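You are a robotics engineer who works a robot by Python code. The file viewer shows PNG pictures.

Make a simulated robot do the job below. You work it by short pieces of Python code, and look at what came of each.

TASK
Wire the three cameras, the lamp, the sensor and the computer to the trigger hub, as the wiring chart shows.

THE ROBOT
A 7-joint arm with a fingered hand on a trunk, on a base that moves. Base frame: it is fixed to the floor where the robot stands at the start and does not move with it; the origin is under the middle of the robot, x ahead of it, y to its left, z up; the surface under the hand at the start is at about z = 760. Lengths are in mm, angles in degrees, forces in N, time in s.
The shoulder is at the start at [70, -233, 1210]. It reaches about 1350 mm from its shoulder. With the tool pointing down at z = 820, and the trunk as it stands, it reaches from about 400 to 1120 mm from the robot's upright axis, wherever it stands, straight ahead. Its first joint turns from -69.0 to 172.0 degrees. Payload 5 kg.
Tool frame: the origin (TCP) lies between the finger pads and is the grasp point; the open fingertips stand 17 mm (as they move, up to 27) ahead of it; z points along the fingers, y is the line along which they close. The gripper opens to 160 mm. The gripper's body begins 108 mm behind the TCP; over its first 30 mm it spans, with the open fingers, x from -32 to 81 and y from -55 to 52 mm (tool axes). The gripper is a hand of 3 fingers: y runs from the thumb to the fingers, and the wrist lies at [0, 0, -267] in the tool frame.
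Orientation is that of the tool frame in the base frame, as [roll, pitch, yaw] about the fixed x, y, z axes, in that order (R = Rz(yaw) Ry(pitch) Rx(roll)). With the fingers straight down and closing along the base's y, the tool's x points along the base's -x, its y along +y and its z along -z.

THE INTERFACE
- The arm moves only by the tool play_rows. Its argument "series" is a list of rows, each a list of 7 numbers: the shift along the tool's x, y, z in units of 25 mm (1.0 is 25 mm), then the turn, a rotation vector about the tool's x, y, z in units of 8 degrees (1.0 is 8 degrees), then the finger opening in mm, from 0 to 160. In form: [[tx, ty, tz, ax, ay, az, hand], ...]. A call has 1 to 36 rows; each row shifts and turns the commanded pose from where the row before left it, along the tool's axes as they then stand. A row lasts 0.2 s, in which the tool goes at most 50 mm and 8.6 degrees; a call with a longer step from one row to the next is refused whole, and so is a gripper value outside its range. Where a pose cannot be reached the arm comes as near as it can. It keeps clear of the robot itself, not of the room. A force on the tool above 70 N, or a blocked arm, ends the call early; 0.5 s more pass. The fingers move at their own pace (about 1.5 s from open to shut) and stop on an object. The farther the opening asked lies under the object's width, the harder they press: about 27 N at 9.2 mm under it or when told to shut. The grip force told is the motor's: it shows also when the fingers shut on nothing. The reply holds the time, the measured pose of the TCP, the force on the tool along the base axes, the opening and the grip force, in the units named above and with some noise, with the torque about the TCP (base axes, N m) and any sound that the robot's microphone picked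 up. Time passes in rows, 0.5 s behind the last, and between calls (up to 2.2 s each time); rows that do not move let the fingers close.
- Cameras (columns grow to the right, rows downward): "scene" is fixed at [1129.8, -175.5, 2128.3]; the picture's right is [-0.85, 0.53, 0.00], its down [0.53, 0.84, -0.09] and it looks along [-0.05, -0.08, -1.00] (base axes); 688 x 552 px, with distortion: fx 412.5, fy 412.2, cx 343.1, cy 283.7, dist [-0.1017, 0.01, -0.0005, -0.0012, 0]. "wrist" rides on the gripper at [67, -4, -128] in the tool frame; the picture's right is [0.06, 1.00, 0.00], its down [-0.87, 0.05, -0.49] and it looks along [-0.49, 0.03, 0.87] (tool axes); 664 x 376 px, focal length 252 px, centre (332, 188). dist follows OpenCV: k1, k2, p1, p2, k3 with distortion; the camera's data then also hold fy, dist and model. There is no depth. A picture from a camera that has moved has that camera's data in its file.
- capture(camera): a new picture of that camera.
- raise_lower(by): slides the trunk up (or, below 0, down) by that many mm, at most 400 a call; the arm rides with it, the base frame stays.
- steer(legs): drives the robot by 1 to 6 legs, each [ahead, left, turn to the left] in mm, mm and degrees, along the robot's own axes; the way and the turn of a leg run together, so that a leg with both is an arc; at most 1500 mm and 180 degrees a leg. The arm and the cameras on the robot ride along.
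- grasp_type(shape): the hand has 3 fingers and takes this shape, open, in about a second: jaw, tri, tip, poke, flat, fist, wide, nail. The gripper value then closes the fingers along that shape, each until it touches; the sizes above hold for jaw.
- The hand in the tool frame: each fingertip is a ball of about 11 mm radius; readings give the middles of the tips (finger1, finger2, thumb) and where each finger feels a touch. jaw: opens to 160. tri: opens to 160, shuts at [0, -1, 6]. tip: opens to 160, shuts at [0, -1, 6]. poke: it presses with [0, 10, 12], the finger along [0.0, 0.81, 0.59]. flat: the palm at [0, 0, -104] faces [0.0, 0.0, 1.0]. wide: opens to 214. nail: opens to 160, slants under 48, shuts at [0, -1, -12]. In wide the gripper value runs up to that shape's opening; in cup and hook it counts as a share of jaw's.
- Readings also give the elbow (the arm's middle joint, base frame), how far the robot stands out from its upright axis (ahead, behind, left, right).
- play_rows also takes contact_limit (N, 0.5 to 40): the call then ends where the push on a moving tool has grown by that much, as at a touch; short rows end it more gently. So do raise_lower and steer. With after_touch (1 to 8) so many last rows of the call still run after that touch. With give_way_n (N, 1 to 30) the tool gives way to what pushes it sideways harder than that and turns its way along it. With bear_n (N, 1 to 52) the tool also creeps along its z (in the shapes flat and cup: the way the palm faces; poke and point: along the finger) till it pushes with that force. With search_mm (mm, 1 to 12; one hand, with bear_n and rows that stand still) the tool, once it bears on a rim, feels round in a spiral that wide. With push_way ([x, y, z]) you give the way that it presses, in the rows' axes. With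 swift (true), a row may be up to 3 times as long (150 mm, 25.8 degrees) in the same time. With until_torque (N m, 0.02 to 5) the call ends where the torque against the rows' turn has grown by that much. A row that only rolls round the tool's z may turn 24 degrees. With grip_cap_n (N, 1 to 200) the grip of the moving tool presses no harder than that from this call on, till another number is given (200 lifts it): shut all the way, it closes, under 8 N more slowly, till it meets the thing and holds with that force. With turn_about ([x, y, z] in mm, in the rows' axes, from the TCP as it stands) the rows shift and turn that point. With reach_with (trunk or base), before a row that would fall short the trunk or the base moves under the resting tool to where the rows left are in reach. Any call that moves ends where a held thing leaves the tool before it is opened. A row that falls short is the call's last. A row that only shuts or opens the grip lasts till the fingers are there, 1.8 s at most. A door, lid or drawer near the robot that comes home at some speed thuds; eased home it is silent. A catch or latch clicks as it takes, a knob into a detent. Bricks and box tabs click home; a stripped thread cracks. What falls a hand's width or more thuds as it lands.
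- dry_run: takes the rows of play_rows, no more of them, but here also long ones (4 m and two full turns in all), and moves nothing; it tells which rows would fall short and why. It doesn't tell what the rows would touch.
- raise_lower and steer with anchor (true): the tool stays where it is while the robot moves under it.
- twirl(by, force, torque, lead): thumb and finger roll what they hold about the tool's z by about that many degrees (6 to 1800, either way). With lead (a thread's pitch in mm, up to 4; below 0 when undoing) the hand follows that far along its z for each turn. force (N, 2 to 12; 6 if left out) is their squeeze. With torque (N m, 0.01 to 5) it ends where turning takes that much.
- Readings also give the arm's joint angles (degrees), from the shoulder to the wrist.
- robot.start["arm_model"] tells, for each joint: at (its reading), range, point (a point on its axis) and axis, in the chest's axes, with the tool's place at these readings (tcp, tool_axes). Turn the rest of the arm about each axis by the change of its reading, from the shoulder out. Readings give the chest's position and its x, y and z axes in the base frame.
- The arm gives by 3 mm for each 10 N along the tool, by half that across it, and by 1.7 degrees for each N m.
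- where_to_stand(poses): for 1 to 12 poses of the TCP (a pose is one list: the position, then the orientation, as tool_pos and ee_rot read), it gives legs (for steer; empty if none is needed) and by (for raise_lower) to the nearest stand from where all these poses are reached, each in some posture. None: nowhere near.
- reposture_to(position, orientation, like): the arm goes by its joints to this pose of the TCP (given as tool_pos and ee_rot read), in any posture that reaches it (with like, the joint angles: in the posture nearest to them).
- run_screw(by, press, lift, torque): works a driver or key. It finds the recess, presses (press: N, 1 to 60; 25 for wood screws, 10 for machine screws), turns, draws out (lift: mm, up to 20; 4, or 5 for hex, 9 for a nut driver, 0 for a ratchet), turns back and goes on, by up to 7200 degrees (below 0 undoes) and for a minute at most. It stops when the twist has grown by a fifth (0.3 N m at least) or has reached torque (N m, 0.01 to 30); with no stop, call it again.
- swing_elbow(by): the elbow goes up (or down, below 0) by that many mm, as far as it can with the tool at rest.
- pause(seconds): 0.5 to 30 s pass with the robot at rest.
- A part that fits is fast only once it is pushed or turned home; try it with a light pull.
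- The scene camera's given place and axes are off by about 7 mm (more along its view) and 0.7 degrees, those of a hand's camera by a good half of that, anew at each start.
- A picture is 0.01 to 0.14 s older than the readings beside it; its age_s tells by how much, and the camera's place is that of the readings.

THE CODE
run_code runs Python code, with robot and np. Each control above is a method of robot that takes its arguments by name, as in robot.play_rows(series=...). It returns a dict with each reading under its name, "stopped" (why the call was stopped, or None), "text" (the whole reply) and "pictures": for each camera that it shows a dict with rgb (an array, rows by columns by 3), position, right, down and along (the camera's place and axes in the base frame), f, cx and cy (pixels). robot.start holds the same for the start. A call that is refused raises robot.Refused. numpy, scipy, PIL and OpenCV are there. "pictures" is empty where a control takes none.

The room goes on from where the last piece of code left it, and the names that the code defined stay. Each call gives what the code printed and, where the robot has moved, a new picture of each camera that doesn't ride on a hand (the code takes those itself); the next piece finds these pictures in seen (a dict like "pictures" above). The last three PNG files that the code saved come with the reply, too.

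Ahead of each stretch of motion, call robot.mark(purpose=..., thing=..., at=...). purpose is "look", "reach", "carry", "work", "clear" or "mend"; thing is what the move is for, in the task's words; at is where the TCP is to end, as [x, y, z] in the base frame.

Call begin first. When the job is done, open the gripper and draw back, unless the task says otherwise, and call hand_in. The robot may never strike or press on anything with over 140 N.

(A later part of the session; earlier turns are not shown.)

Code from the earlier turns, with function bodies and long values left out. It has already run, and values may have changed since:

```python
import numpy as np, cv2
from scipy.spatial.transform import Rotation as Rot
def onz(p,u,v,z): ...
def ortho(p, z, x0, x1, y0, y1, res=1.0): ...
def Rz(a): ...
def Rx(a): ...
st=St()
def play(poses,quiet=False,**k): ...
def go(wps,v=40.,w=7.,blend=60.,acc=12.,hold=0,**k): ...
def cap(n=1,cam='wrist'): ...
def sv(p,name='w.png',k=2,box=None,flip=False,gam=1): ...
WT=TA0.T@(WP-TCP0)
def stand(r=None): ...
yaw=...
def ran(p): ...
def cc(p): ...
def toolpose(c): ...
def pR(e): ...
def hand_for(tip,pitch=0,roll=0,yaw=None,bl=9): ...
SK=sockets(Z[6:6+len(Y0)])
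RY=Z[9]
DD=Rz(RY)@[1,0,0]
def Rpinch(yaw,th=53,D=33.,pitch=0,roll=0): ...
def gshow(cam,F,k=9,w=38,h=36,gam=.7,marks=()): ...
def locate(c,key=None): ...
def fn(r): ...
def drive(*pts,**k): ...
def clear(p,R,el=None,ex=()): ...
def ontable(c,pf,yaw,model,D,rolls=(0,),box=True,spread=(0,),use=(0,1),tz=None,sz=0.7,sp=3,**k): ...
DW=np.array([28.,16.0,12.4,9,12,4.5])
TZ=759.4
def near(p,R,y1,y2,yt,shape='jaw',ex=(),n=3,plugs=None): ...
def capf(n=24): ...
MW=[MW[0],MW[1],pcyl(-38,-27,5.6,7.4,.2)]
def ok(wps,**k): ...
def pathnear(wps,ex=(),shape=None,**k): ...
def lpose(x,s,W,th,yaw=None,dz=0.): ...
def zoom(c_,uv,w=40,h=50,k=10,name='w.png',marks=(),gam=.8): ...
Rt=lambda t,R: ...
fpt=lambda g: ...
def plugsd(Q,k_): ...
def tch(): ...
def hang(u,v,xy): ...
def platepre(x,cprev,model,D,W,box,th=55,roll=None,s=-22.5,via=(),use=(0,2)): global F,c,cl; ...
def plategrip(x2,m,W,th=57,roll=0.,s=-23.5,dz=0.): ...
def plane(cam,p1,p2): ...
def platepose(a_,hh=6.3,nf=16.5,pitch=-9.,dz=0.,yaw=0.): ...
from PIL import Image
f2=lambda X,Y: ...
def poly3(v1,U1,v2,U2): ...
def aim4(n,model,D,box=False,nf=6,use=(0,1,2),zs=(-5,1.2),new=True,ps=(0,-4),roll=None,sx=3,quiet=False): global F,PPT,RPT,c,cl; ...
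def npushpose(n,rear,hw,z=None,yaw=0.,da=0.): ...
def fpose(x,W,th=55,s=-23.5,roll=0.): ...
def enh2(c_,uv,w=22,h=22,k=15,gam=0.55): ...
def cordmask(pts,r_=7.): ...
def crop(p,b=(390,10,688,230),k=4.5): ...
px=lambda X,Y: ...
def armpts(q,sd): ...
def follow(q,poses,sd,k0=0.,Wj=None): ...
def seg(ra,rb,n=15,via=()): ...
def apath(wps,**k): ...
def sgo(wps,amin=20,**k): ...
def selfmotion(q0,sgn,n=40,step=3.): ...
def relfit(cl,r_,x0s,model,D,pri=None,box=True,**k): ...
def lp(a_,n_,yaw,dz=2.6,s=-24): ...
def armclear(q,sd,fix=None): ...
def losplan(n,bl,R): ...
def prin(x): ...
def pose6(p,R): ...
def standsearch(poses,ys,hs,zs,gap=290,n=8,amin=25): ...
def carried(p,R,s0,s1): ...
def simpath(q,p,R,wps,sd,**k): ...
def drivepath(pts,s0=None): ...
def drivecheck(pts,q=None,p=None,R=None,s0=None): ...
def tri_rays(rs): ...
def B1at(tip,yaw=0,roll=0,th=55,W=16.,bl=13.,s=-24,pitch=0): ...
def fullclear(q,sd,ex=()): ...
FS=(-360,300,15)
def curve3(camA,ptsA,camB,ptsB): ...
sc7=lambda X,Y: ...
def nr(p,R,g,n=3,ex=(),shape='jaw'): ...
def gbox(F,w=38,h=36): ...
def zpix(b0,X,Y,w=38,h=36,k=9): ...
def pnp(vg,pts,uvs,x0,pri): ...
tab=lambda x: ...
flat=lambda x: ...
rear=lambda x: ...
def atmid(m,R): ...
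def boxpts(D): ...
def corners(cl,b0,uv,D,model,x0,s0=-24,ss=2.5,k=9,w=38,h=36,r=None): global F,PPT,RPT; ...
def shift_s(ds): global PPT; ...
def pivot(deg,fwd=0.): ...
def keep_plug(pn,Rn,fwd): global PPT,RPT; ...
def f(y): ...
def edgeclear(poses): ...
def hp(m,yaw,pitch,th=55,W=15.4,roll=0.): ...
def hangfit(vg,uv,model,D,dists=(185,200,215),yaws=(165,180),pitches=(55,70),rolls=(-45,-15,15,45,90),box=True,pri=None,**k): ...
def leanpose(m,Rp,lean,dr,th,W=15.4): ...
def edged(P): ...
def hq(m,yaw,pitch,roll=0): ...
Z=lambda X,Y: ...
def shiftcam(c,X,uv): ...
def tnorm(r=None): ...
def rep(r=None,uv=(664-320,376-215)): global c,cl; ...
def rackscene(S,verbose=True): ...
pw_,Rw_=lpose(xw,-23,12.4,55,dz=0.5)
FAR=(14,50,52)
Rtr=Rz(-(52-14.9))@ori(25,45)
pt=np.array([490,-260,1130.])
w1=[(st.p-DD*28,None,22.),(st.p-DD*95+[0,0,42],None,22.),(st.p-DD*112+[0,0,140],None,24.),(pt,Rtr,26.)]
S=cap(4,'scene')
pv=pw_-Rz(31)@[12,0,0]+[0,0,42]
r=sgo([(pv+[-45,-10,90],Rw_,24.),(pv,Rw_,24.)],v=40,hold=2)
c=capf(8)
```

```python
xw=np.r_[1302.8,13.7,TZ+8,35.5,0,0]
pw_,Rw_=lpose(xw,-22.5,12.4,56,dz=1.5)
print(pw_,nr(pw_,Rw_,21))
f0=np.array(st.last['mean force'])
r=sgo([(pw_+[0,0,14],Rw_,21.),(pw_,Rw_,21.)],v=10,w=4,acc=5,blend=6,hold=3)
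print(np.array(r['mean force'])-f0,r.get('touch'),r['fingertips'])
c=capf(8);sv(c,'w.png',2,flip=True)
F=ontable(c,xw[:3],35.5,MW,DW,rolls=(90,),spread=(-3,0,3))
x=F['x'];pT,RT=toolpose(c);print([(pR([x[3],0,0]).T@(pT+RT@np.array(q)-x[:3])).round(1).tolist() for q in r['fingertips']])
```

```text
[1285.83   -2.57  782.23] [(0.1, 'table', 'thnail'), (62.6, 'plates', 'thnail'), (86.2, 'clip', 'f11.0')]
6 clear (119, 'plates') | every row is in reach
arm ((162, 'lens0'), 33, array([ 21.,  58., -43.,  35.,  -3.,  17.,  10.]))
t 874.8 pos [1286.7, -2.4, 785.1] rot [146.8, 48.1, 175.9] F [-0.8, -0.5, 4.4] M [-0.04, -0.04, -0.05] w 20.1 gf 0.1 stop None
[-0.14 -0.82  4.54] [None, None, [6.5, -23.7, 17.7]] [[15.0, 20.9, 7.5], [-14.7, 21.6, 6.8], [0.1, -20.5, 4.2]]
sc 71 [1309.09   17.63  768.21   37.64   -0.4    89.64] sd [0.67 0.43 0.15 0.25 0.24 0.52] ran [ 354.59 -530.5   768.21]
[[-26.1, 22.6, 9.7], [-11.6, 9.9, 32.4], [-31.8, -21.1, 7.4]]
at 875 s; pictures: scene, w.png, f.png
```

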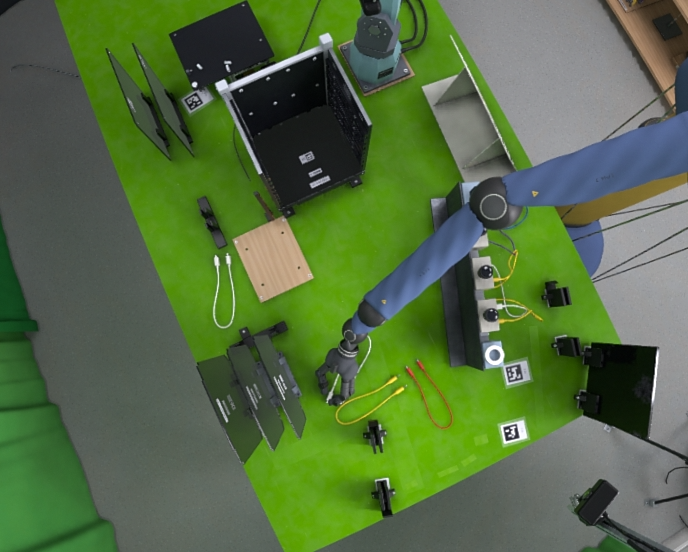

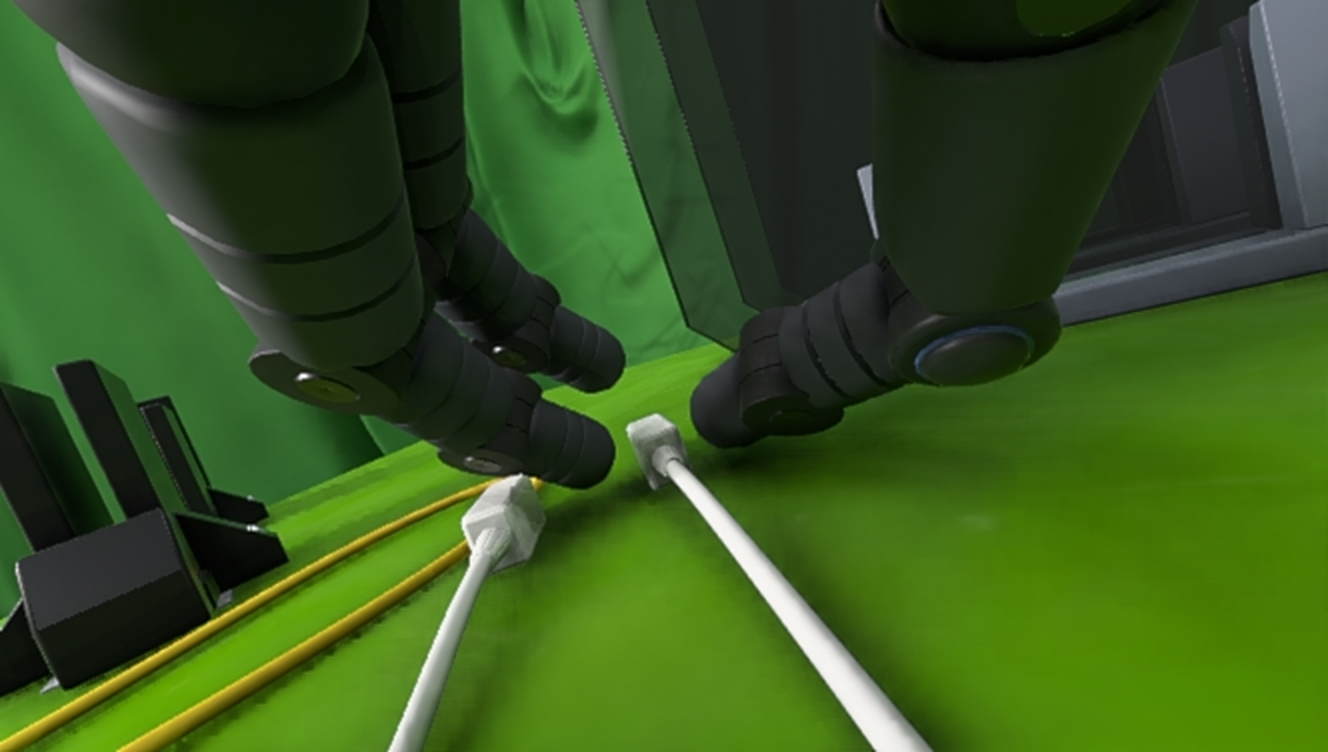

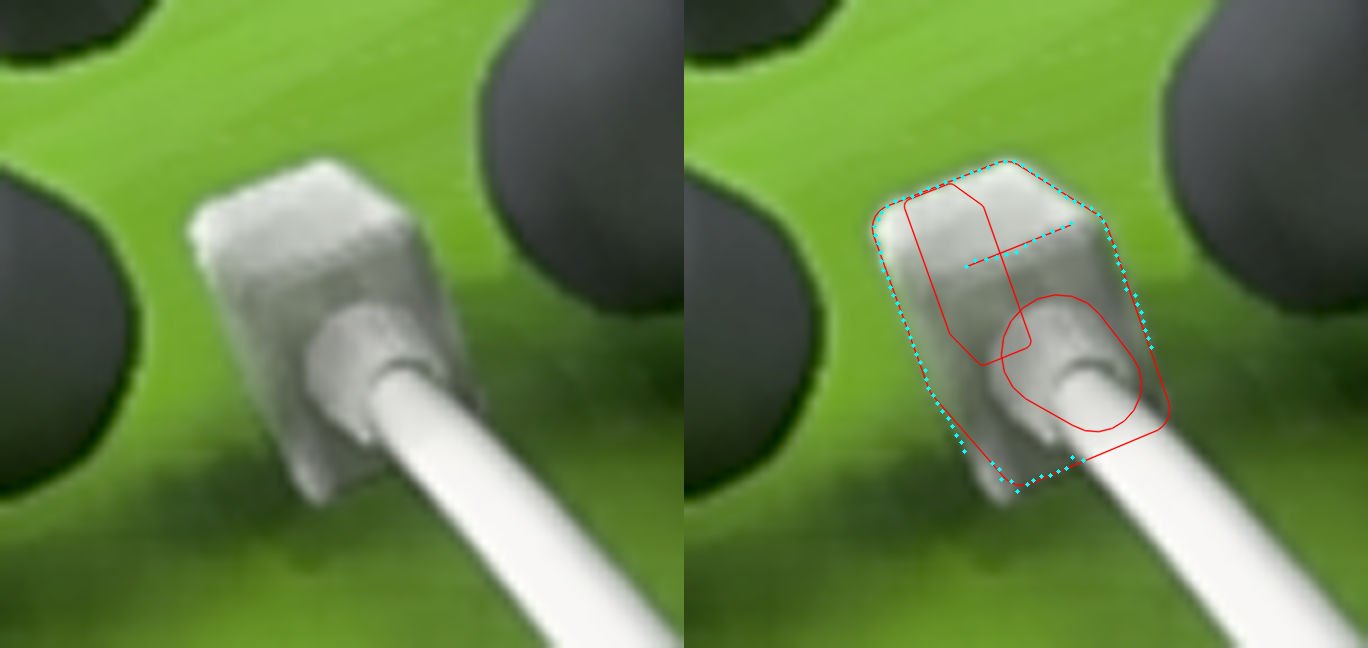

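```python
cmdz=pw_[2]
for tz in (761.2,762.):
    F=ontable(c,[1302,13,0],35.5,MW,DW,rolls=(90,),spread=(-3,0,3),tz=tz,sz=0.3,sp=1)
    x=F['x'];print([(pR([x[3],0,0]).T@(pT+RT@np.array(q)-x[:3])).round(1).tolist() for q in r['fingertips']], pR([x[3],0,0]).T@(pT+RT@[7.5,0,5.6]-x[:3]))
print((pT+RT@r['touch'][2]),pT,pw_)
```

```text
sc 69 [1303.18   13.85  769.41   35.75    0.25   90.03] sd [0.76 0.49 0.16 0.27 0.22 0.49] ran [ 348.57 -526.89  769.41]
[[-19.8, 21.3, 8.5], [-4.9, 9.1, 31.2], [-24.1, -22.5, 6.1]] [-22.15  -0.82   7.43]
sc 72 [1300.47   12.1   770.01   35.08    0.49   89.44] sd [0.7  0.46 0.16 0.23 0.22 0.48] ran [ 345.79 -525.25  770.01]
[[-16.8, 21.0, 7.9], [-1.8, 9.0, 30.6], [-20.6, -22.9, 5.5]] [-18.91  -1.2    6.83]
[1302.53  -14.14  762.07] [1287.     -2.94  785.55] [1285.83   -2.57  782.23]
at 875 s; pictures: f.png
```

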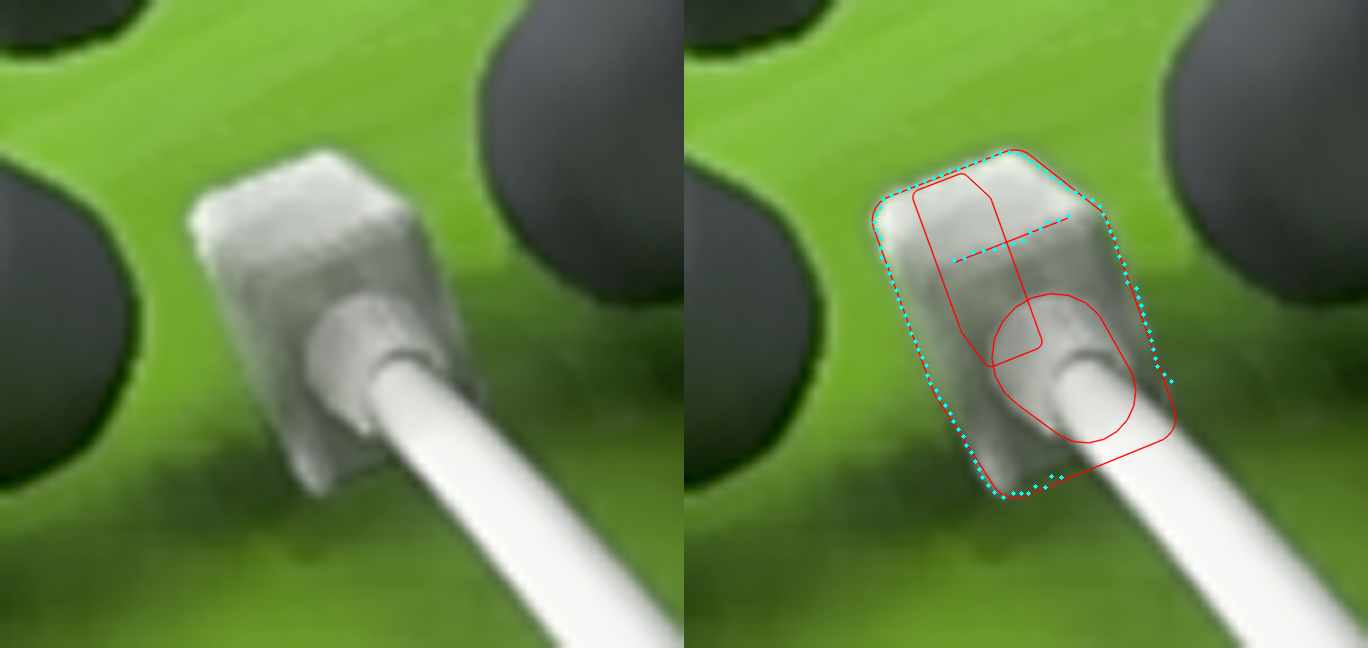

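```python
p1=st.p+Rz(35.3)@[-3.2,1.0,1.2]
r=play([(p1,st.R,21.),(p1,st.R,21.),(p1+[0,0,-0.5],st.R,0.),(p1+[0,0,-0.5],st.R,0.),(p1+[0,0,-0.5],st.R,0.),(p1+[0,0,-0.5],st.R,0.)],grip_cap_n=5,quiet=True)
print(np.array(r['mean force'])-f0,r['finger_force'],r.get('touch'),r['fingertips'],r['stopped'])
c=capf(8);F=ontable(c,[1301,12.5,0],35.3,MW,DW,rolls=(90,),spread=(-2,0,2),tz=761.8,sz=0.3,sp=2);pT,RT=toolpose(c)
x=F['x'];print([(pR([x[3],0,0]).T@(pT+RT@np.array(q)-x[:3])).round(1).tolist() for q in r['fingertips']])
```

```text
[ 0.05 -0.03 -0.14] 2.5 [[11.0, 5.0, 5.6], None, [4.9, -6.3, 5.6]] [[15.4, 13.1, 6.9], [-15.4, 7.2, 6.2], [0.4, -15.0, 4.1]] None
sc 30 [1286.71    5.55  770.32   34.38    1.91   83.85] sd [0.71 0.49 0.16 0.6  0.21 0.87] ran [ 333.8  -515.85  770.32]
[[-7.2, 15.1, 0.4], [7.2, -3.1, 21.5], [-7.3, -16.8, 2.7]]
at 877 s; pictures: scene, f.png
```

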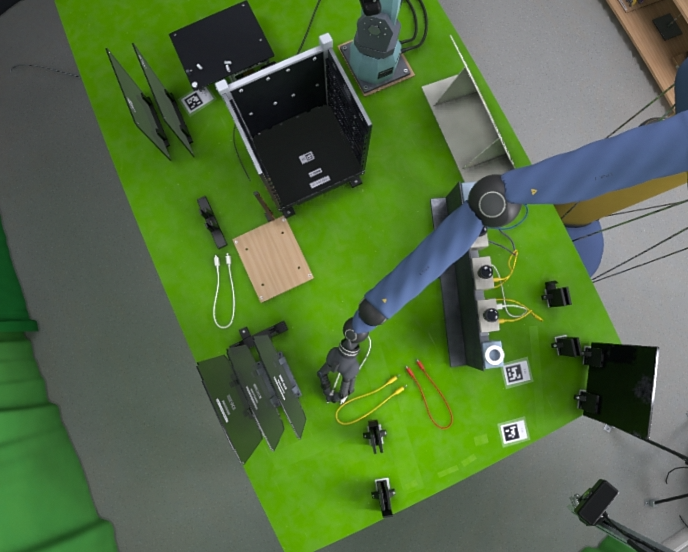

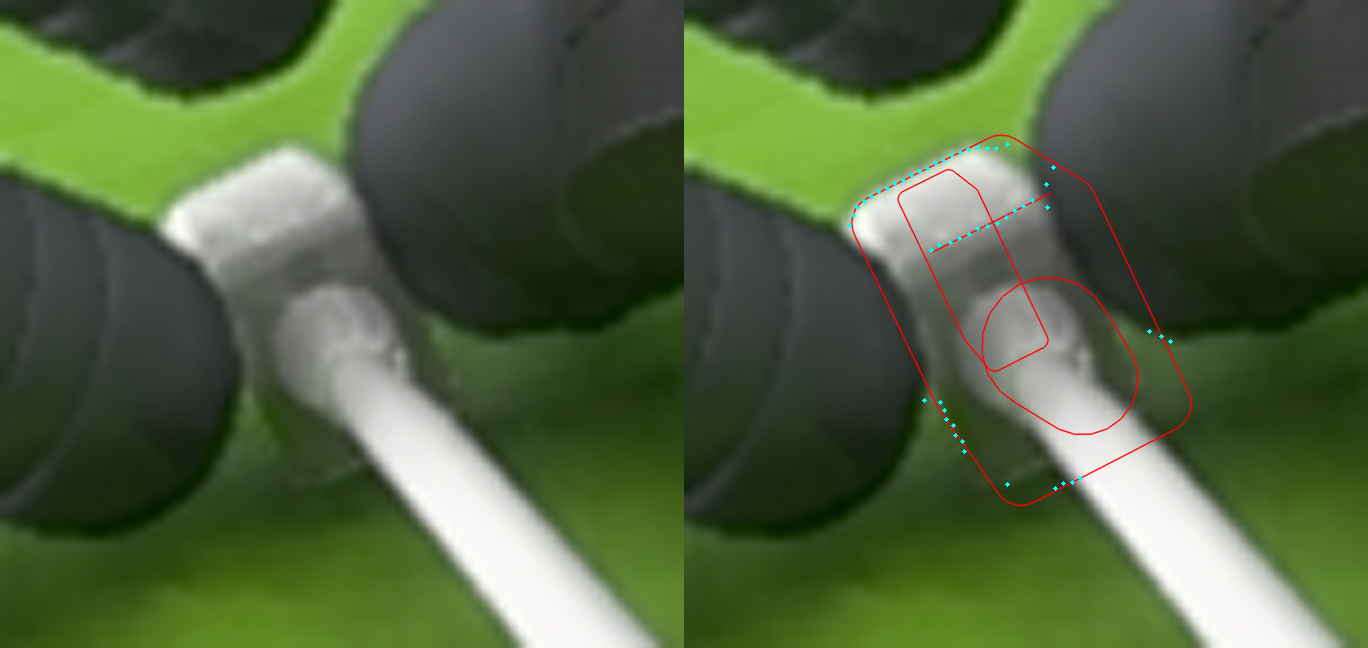

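```python
robot.mark(purpose='carry',thing='white lead to CAM C DATA',at=[float(v) for v in SK['C_DATA']])
RPT=st.R.T@pR([35.0,0,85]);PPT=st.R.T@(np.array([1300,12,770.])-st.p)
r=go([(st.p+Rz(35)@[-3,0,0]+[0,0,30],None,None)],v=6,acc=2,hold=2,quiet=True,grip_cap_n=6)
print(np.array(r['mean force'])-f0,r['finger_force'],r.get('touch'),r['fingertips'],r['stopped'])
c=capf(8);zoom(c,(664-325,376-222),w=40,h=36,k=12,name='w.png',gam=.6);
```

```text
[0.04 0.31 0.13] 3.0 [[11.1, 5.6, 6.2], None, [4.4, -6.0, 6.7]] [[15.4, 13.1, 6.9], [-15.4, 7.2, 6.2], [-0.2, -14.4, 5.5]] None
at 879 s; pictures: scene, w.png
```

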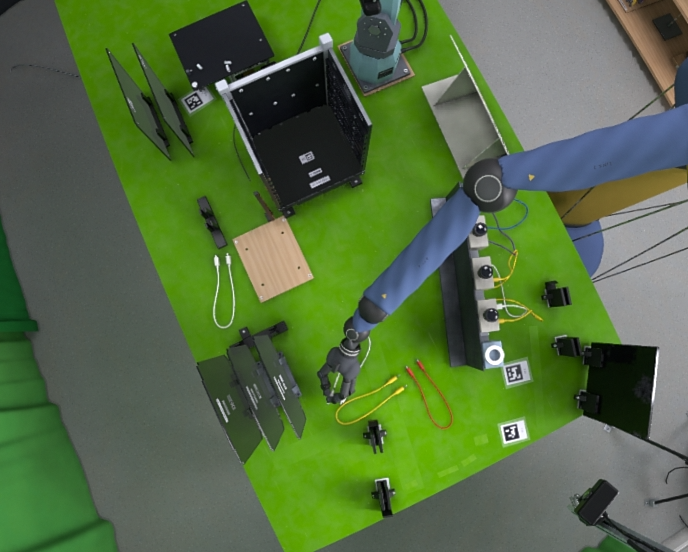

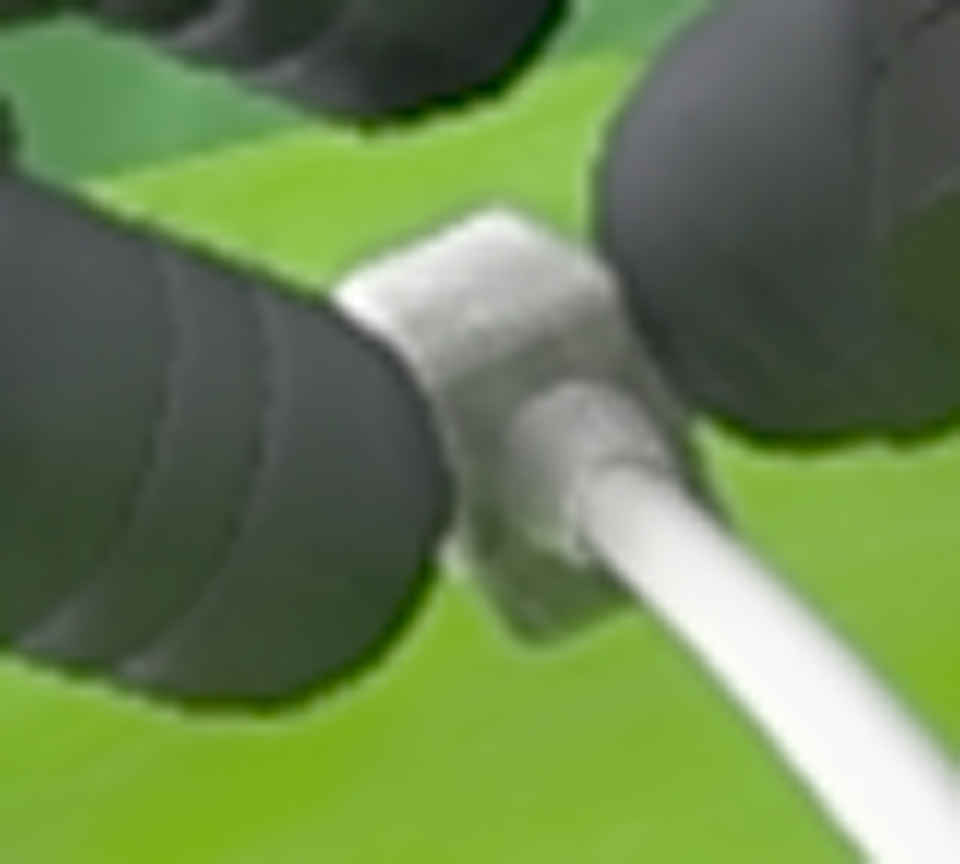

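```python
sW=stand();q0=np.array(st.last['joint angles']);print(q0,sW)
RB=Rpinch(0,56,32.9,roll=-5)
for zc in (1530,):
 for ro in (0,45,70,90):
  for yw in (-10,10,30):
   for pit in (0,-15):
    Rc=pR([yw,pit,ro])@RB;Rm=pR([(35+yw)/2,pit/2,ro*0.7])@RB
    print(zc,ro,yw,pit,simpath(q0,st.p,st.R,[(st.p+[-50,-30,160],None,0),([1220,10,1290],Rm,0),([1030,120,zc],Rc,0)],sW))
```

```text
[ 16.7  61.9 -41.   43.6  -1.9  13.5  11.9] (6.5, 46.7, 52.0, 1532.0)
1530 0 -10 0 (12, 5, (63, 'rig'), array([-11., 134.,   5., 114., -72., -19., 123.]), 23)
1530 0 -10 -15 (1, 5, (82, 'rig'), array([-17., 131.,  10., 119., -83., -39., 135.]), 23)
1530 0 10 0 (9, 2, (124, 'rig'), array([  2., 138., -14., 119., -42., -18., 101.]), 23)
1530 0 10 -15 (12, 2, (134, 'rig2'), array([  2., 135., -17., 125., -38., -40., 101.]), 23)
1530 0 30 0 (8, 2, (134, 'rig2'), array([  9., 139., -29., 118., -16.,  -8.,  77.]), 23)
1530 0 30 -15 (9, 2, (134, 'rig2'), array([ 10., 138., -37., 123.,   1., -26.,  70.]), 23)
1530 45 -10 0 (13, 2, (134, 'rig2'), array([  7., 134., -21., 124., -32., -32., 141.]), 23)
1530 45 -10 -15 (17, 4, (134, 'rig2'), array([  8., 128., -23., 127., -26., -53., 128.]), 23)
1530 45 10 0 (12, 2, (134, 'rig2'), array([ 15., 135., -37., 120.,  -3., -16., 116.]), 23)
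1530 45 10 -15 (15, 2, (134, 'rig2'), array([ 14., 132., -44., 124.,  16., -31.,  99.]), 23)
1530 45 30 0 (15, 2, (134, 'rig2'), array([ 18., 132., -45., 113.,  12.,   7., 102.]), 23)
1530 45 30 -15 (17, 2, (134, 'rig2'), array([ 16., 130., -51., 115.,  31.,  -4.,  91.]), 23)
1530 70 -10 0 (18, 4, (134, 'rig2'), array([ 13., 129., -33., 126.,  -6., -44., 141.]), 23)
1530 70 -10 -15 (17, 4, (134, 'rig2'), array([ 13., 122., -41., 127.,  25., -55., 105.]), 23)
1530 70 10 0 (17, 2, (134, 'rig2'), array([ 18., 130., -47., 121.,  19., -18., 123.]), 23)
1530 70 10 -15 (22, 2, (134, 'rig2'), array([ 15., 125., -52., 121.,  40., -26., 103.]), 23)
1530 70 30 0 (21, 2, (134, 'rig2'), array([ 21., 126., -52., 110.,  28.,   9., 118.]), 23)
1530 70 30 -15 (24, 2, (134, 'rig2'), array([ 16., 123., -56., 110.,  47.,   2., 106.]), 23)
1530 90 -10 0 (17, 4, (134, 'rig2'), array([ 16., 122., -43., 127.,  21., -51., 132.]), 23)
1530 90 -10 -15 (19, 4, (134, 'rig2'), array([ 13., 113., -47., 125.,  56., -49.,  92.]), 23)
1530 90 10 0 (22, 2, (134, 'rig2'), array([ 18., 125., -53., 120.,  36., -21., 129.]), 23)
1530 90 10 -15 (26, 4, (134, 'rig2'), array([ 14., 118., -55., 118.,  56., -22., 108.]), 23)
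1530 90 30 0 (25, 2, (131, 'rig2'), array([ 20., 122., -56., 109.,  42.,   7., 131.]), 23)
1530 90 30 -15 (24, 5, (131, 'rig2'), array([ 13., 117., -57., 107.,  60.,   3., 120.]), 23)
at 879 s; pictures: none, as the robot has not moved
```

```python
Rc=pR([10,0,90])@RB
r=sgo([(st.p+[-20,-12,60],None,None),(st.p+[-55,-25,200],pR([30,0,45])@RB,None)],v=20,w=5,acc=5,grip_cap_n=9)
print(r['finger_force'],r.get('touch'),r['fingertips'],r['stopped'])
c=capf(4);zoom(c,(664-325,376-222),w=40,h=36,k=12,name='w.png',gam=.6);
```

```text
15 clear (126, 'plates') | every row is in reach
arm ((158, 'rig2'), 42, array([-16.,  79., -17.,  64.,  10.,  27.,  66.]))
t 882.9 pos [1224.6, -29.3, 1010.9] rot [114.1, 15.4, 152.3] F [0.3, -0.4, -0.2] M [-0.05, 0.0, -0.02] w 0.9 gf 3.9 stop None
3.9 [[11.2, 4.9, 5.7], None, [4.2, -6.4, 6.1]] [[15.0, 11.5, 6.9], [-15.7, 6.4, 5.4], [-0.2, -13.7, 4.6]] None
at 883 s; pictures: scene, w.png
```

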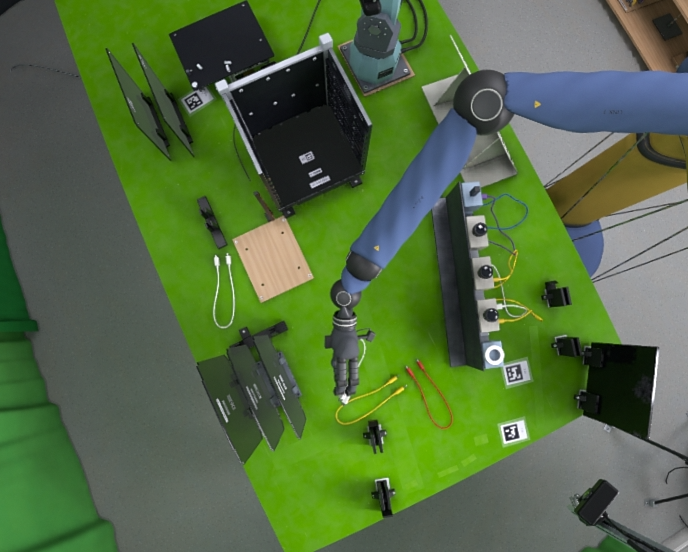

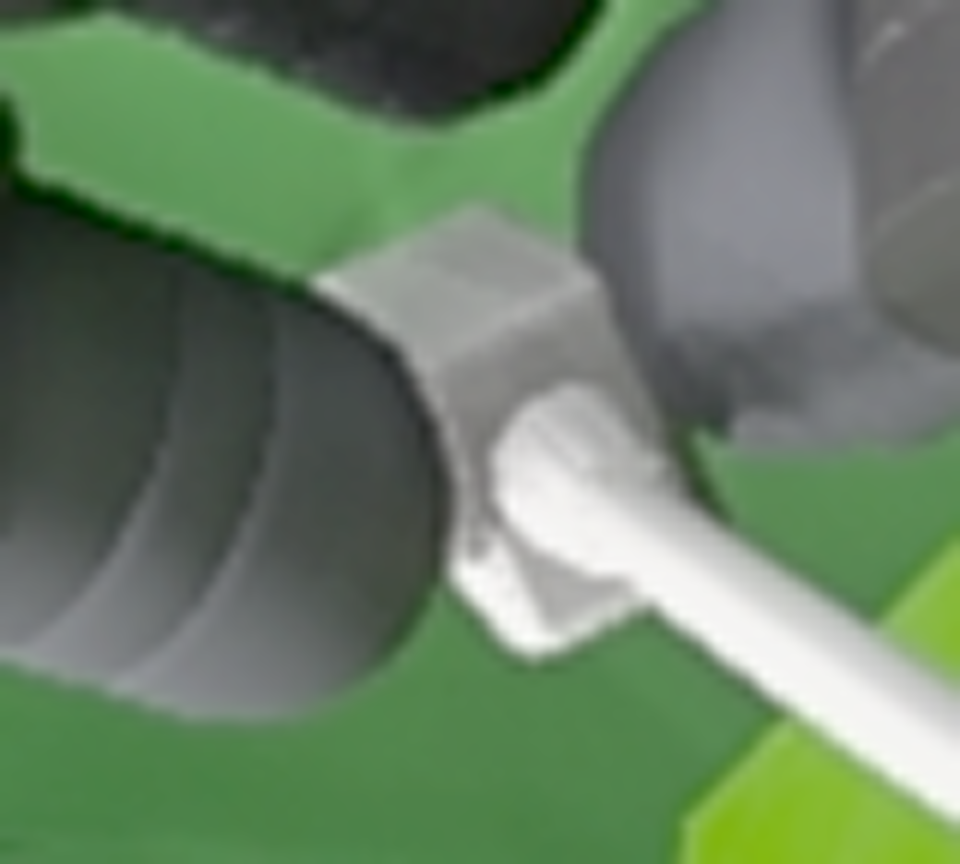

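```python
r=sgo([([1215,10,1290],pR([20,0,85])@RB,None),([1030,120,1530],Rc,None)],v=32,w=5,acc=6,blend=90)
print(r['finger_force'],r.get('touch'),r['fingertips'],r['stopped'],r['joint angles'])
c=capf(4);sv(c,'w.png',2,flip=True);drivecheck([FS]);
```

```text
24 clear (143, 'rig') | every row is in reach
arm ((122, 'rig2'), 8, array([ -9., 139., -53., 119.,  62., -28., 137.]))
t 888.3 pos [1027.4, 116.8, 1533.4] rot [89.6, -22.9, 134.3] F [-0.4, 0.0, -0.2] M [0.05, 0.01, -0.01] w 2.7 gf 4.3 stop None
4.3 [[11.5, 6.1, 5.9], None, [4.8, -5.5, 4.5]] [[15.1, 12.0, 4.9], [-15.7, 6.4, 5.4], [0.3, -15.2, 4.6]] None [-1.4, 134.1, -52.7, 120.6, 56.0, -25.8, 131.9]
arm (276, 'rig2') hand (165, 'rig') table gap 44 end [-360.  300.   15. 1531.] [ 502. -257. 1530.]
at 891 s; pictures: scene, w.png
```

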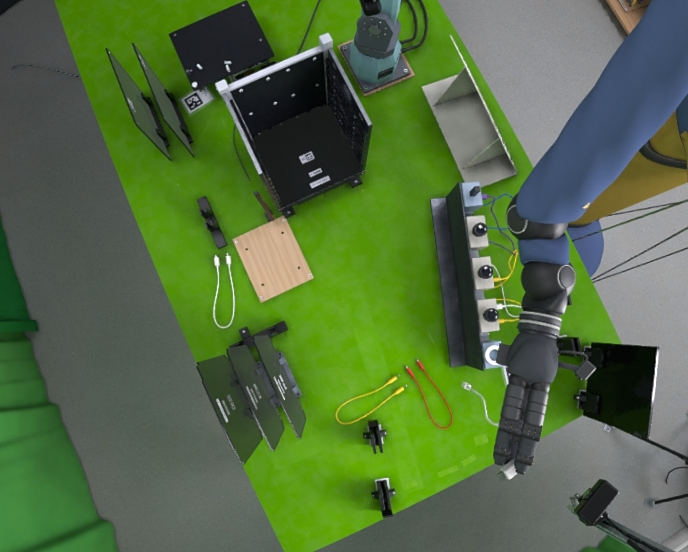

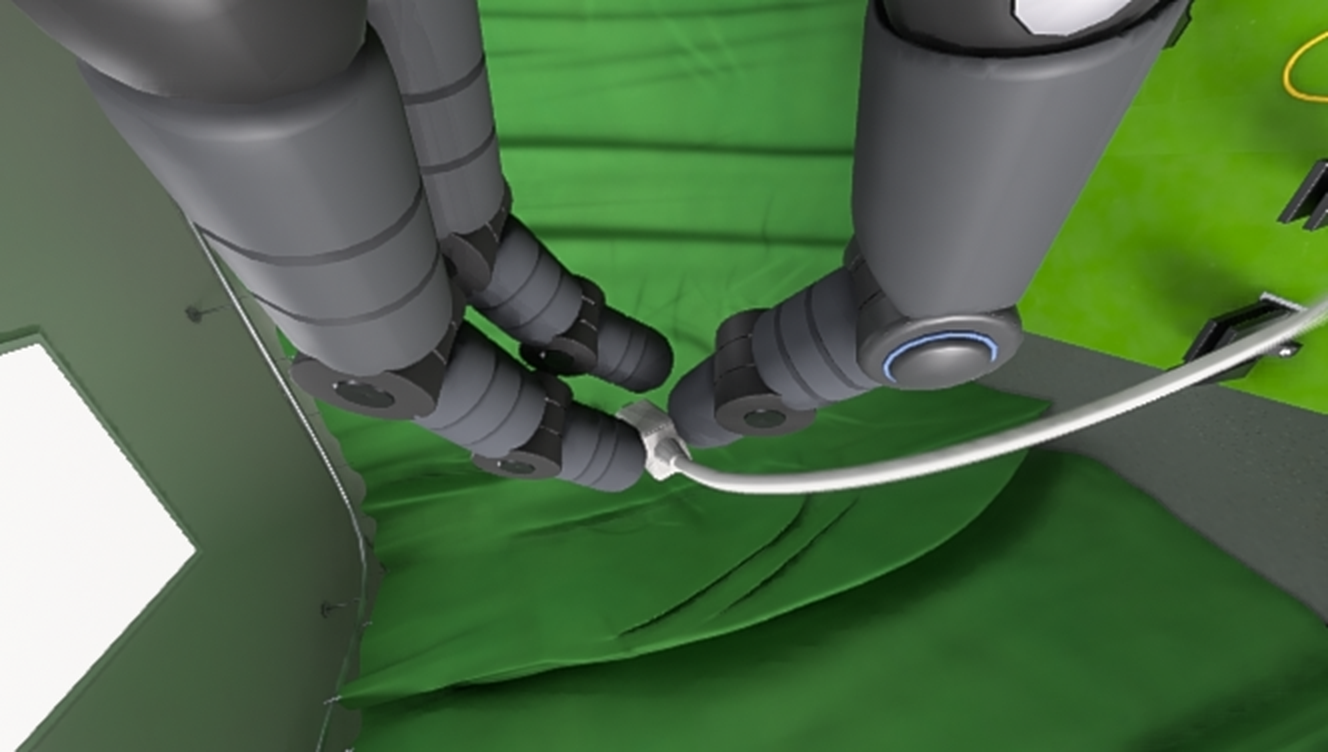

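```python
print([onz(seen['scene'],467,386,z).round() for z in (1060,1080,1100)])
im0=zoom(c,(664-325,376-222),w=30,h=30,k=10,name=None,gam=.8)
r=drive(FS);print(r['finger_force'],r.get('touch'),r['fingertips'])
c=capf(6);im1=zoom(c,(664-325,376-222),w=30,h=30,k=10,name=None,gam=.8);Image.fromarray(np.hstack([im0,im1])).save('w.png')
```

```text
[array([ 947.,  136., 1060.]), array([ 950.,  130., 1080.]), array([ 954.,  124., 1100.])]
t 896.1 pos [491.5, -259.6, 1532.1] rot [89.6, -23.0, 96.2] F [-0.1, 0.7, -0.3] M [-0.04, -0.01, 0.01] w 2.1 gf 4.1 stop None
[-353.0, 305.2, 14.2]
4.1 [[11.3, 5.8, 7.1], None, [5.2, -6.2, 4.8]] [[14.6, 13.3, 6.7], [-15.7, 6.4, 5.4], [-0.4, -14.3, 4.5]]
at 900 s; pictures: scene, w.png
```

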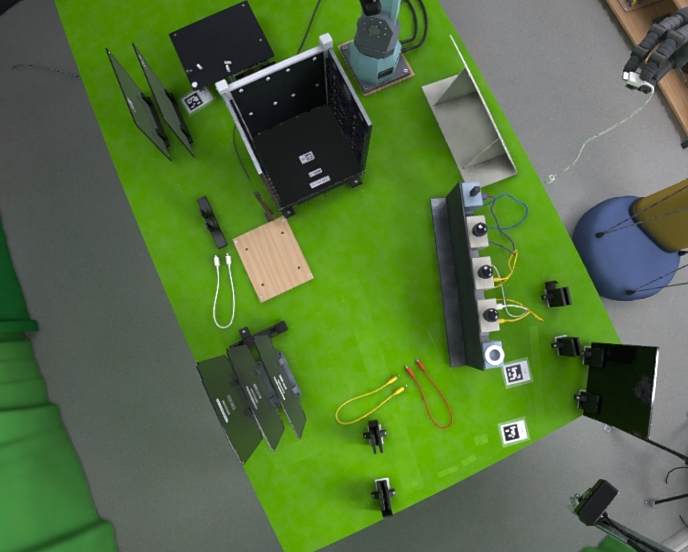

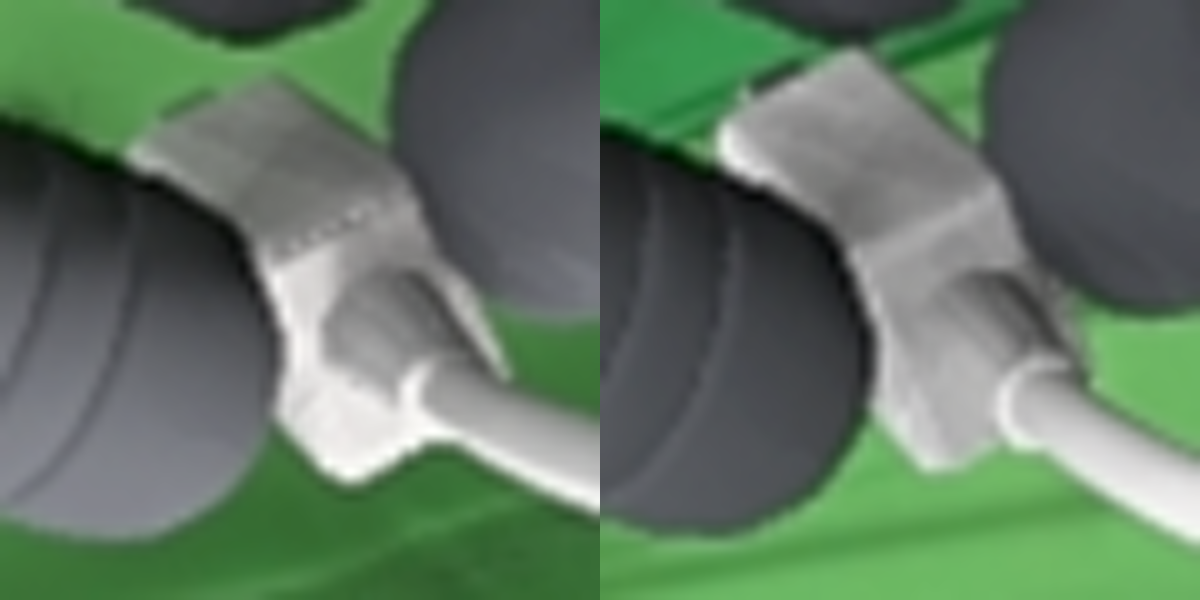

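```python
c=capf(12);vg=cc(c);pT,RT=toolpose(c);t=np.array(st.last['fingertips']);m_=pT+RT@(t[0]+t[2])/2
Rp0=RT@RB.T@Rx(-90)   # flat-plug frame after the roll
e0=Rot.from_matrix(Rp0).as_euler('ZYX',degrees=True);print(e0)
def pri(x):
    o=pR(x[3:]).T@(m_-x[:3]);return [(o[0]+22.5)/2,o[2]/0.5]
x0s=[np.r_[m_-pR(e0+[dy,dp,0])@[-22.5,-5.3,0],e0+[dy,dp,0]] for dy in (-5,-12,-20) for dp in (0,-6)]
F=relfit(c,st.last,x0s,MW,DW,pri);Image.fromarray(gshow(vg,F,w=30,h=30,k=10)).save('f.png')
print([onz(seen['scene'],551,178,z).round() for z in (1040,1060,1080,1100)])
```

```text
[-27.94  -0.22   0.16]
sc 41 [-251.41   51.52 1539.16] [-13.79  -6.92  -6.08] [0.59 0.23 0.12 0.32 0.3  0.62] balls [[-21.5, -4.5, 14.4], [-6.5, -20.5, -7.6], [-24.6, -4.8, -17.0]]
[array([ 422., -203., 1040.]), array([ 435., -203., 1060.]), array([ 448., -202., 1080.]), array([ 461., -202., 1100.])]
at 900 s; pictures: f.png
```

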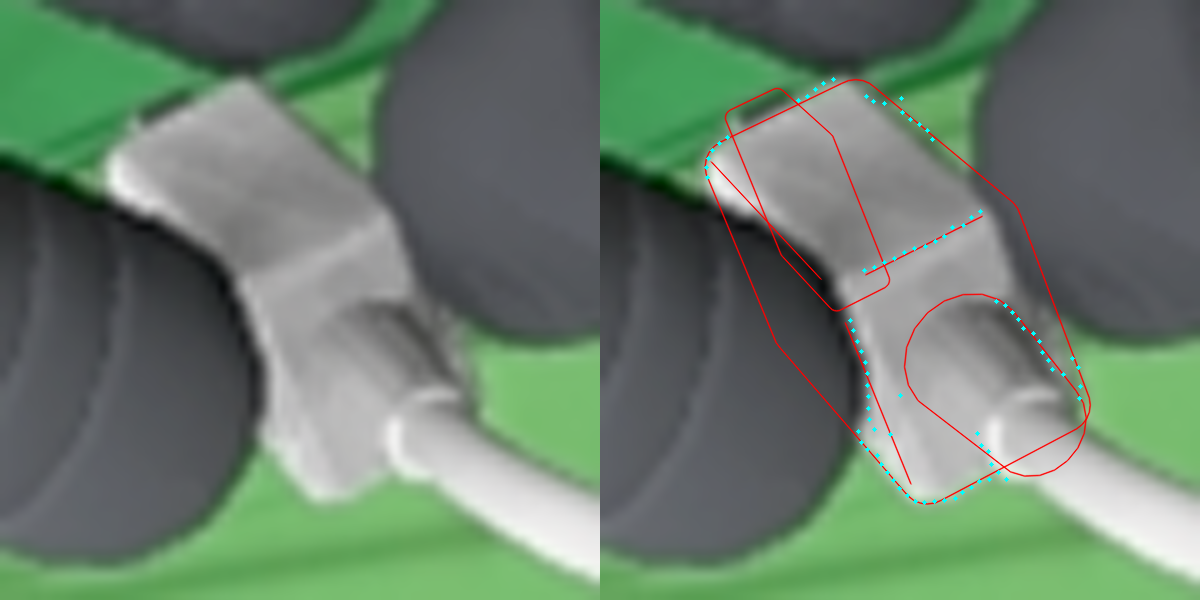

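```python
x=F['x'];x[5]=-3.;RPT,PPT=RT.T@pR(x[3:]),RT.T@(x[:3]-pT)
S_=SK['C_DATA'];bl=9.
for yw in (0,-4,-8):
    pe,Re=hand_for(S_+DD*4,yaw=RY+yaw,pitch=-2);print(yw,near(pe,Re,13,6,-14,n=4),clear(pe,Re,ex=('rack',)),ran(pe+Re@WT).round())
pp,Rp_=hand_for(S_-DD*70+[0,0,8],yaw=RY-10,pitch=-4)
w1=[([300,-185,1380],None,None),([272,-168,1230],None,None),([285,-165,1120],Rp_,None),([390,-160,1000],Rp_,None),(pp,Rp_,None)]
print(pp,pathnear(w1,v=25));print(apath(w1,v=25));ok(w1,v=25)
```

```text
0 [(-12.1, 'tops', 'thnail'), (-11.4, 'holder1', 'wrist'), (7.0, 'B_TRIG', 'cam'), (10.6, 'lens-124', 'f10.25')] (-11, 'holder1') [ 67. 203. 906.]
-4 [(-12.1, 'tops', 'thnail'), (-11.4, 'holder1', 'wrist'), (7.0, 'B_TRIG', 'cam'), (10.6, 'lens-124', 'f10.25')] (-11, 'holder1') [ 67. 203. 906.]
-8 [(-12.1, 'tops', 'thnail'), (-11.4, 'holder1', 'wrist'), (7.0, 'B_TRIG', 'cam'), (10.6, 'lens-124', 'f10.25')] (-11, 'holder1') [ 67. 203. 906.]
[ 515.08 -156.1   908.38] [('OUT', (70.4, 'f21.0')), ('tops', (78.6, 'f20.0')), ('chart', (84.3, 'palm')), ('chartbase', (118.8, 'palm'))]
((109, 'chart'), -3, array([ 15.,  64., -75.,  82.,  62.,  -7.,  99.]))
35 clear (78, 'chart') | every row is in reach
at 900 s; pictures: scene
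```

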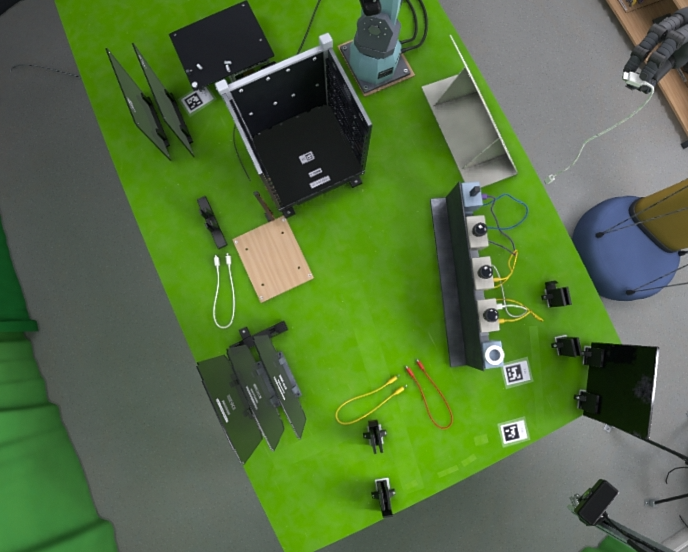

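```python
for yw in (0,-4,-8):
    pe,Re=hand_for(S_+DD*4,yaw=RY+yw,pitch=-2);print(yw,near(pe,Re,13,6,-14,n=4),clear(pe,Re,ex=('rack',)),ran(pe+Re@WT).round())
w1=[([330,-195,1400],None,None),([275,-168,1250],Rp_,None)]
r=sgo(w1,v=25,w=4,acc=5)
print(r['finger_force'],r.get('touch'),r['joint angles'])
c=capf(4);zoom(c,(664-325,376-222),w=30,h=30,k=12,name='w.png',gam=.8);
```

```text
0 [(1.7, 'tops', 'f20.0'), (7.7, 'chart', 'wrist'), (16.0, 'OUT', 'f22.25'), (25.2, 'chartbase', 'wrist')] (4, 'chart') [-355.  210.  906.]
-4 [(3.0, 'tops', 'f20.0'), (19.0, 'OUT', 'f22.25'), (21.8, 'chart', 'wrist'), (32.9, 'chartbase', 'wrist')] (18, 'chart') [-339.  224.  906.]
-8 [(4.3, 'tops', 'f20.0'), (22.3, 'OUT', 'f21.75'), (33.7, 'lens-124', 'f10.0'), (36.3, 'chart', 'wrist')] (32, 'chart') [-323.  237.  906.]
20 clear (375, 'chart') | every row is in reach
arm ((467, 'chart'), -1, array([  1., 103., -81., 135.,  85., -10.,  85.]))
t 904.7 pos [275.2, -169.2, 1249.6] rot [89.4, -27.3, 100.5] F [0.3, -1.0, -0.9] M [-0.02, -0.03, 0.01] w 2.1 gf 3.4 stop None
3.4 [[11.1, 4.5, 7.6], None, [4.8, -5.2, 5.3]] [21.6, 102.4, -97.6, 134.6, 79.6, -9.1, 84.8]
at 907 s; pictures: scene, w.png
```

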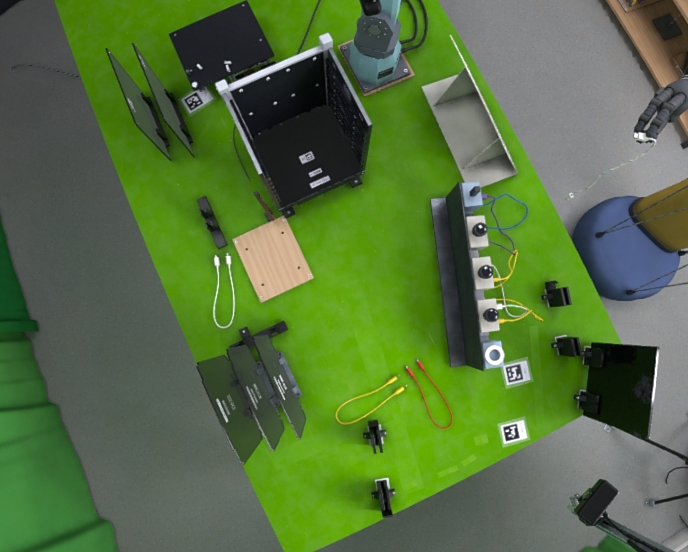

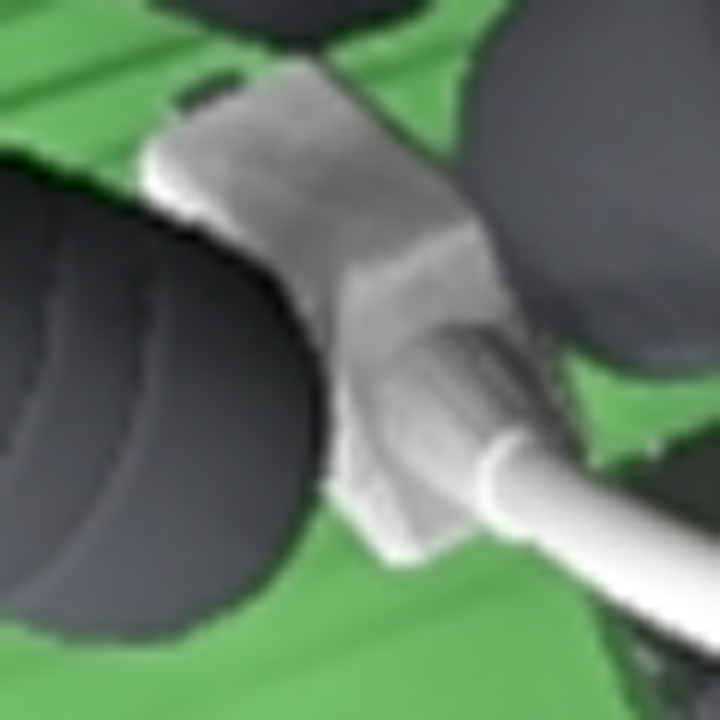

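```python
print(onz(seen['scene'],570,195,790).round())
w1=[([285,-165,1110],Rp_,None),([385,-160,985],Rp_,None),(pp,Rp_,None)]
r=sgo(w1,v=20,w=4,acc=4,blend=70,hold=2)
print(r['finger_force'],r.get('touch'),r['joint angles'])
c=capf(10);cl=locate(c);sv(c,'w.png',2,flip=True)
```

```text
[ 235. -124.  790.]
27 clear (78, 'chart') | every row is in reach
arm ((109, 'chart'), 0, array([ 28.,  65., -94.,  80.,  68., -12., 104.]))
t 914.5 pos [514.8, -157.9, 907.9] rot [89.4, -27.3, 100.5] F [0.4, 0.0, -1.0] M [0.0, 0.0, 0.01] w 2.8 gf 3.7 stop None
3.7 [[11.3, 4.5, 6.3], None, [5.2, -6.3, 5.4]] [28.0, 64.7, -94.1, 80.0, 68.4, -11.3, 103.3]
sockets ['B_DATA', 'H_D1'] shift [-0.33 -1.72 -0.29  0.03 -0.01  0.01] res 0.021600700747640644
at 916 s; pictures: scene, w.png
```

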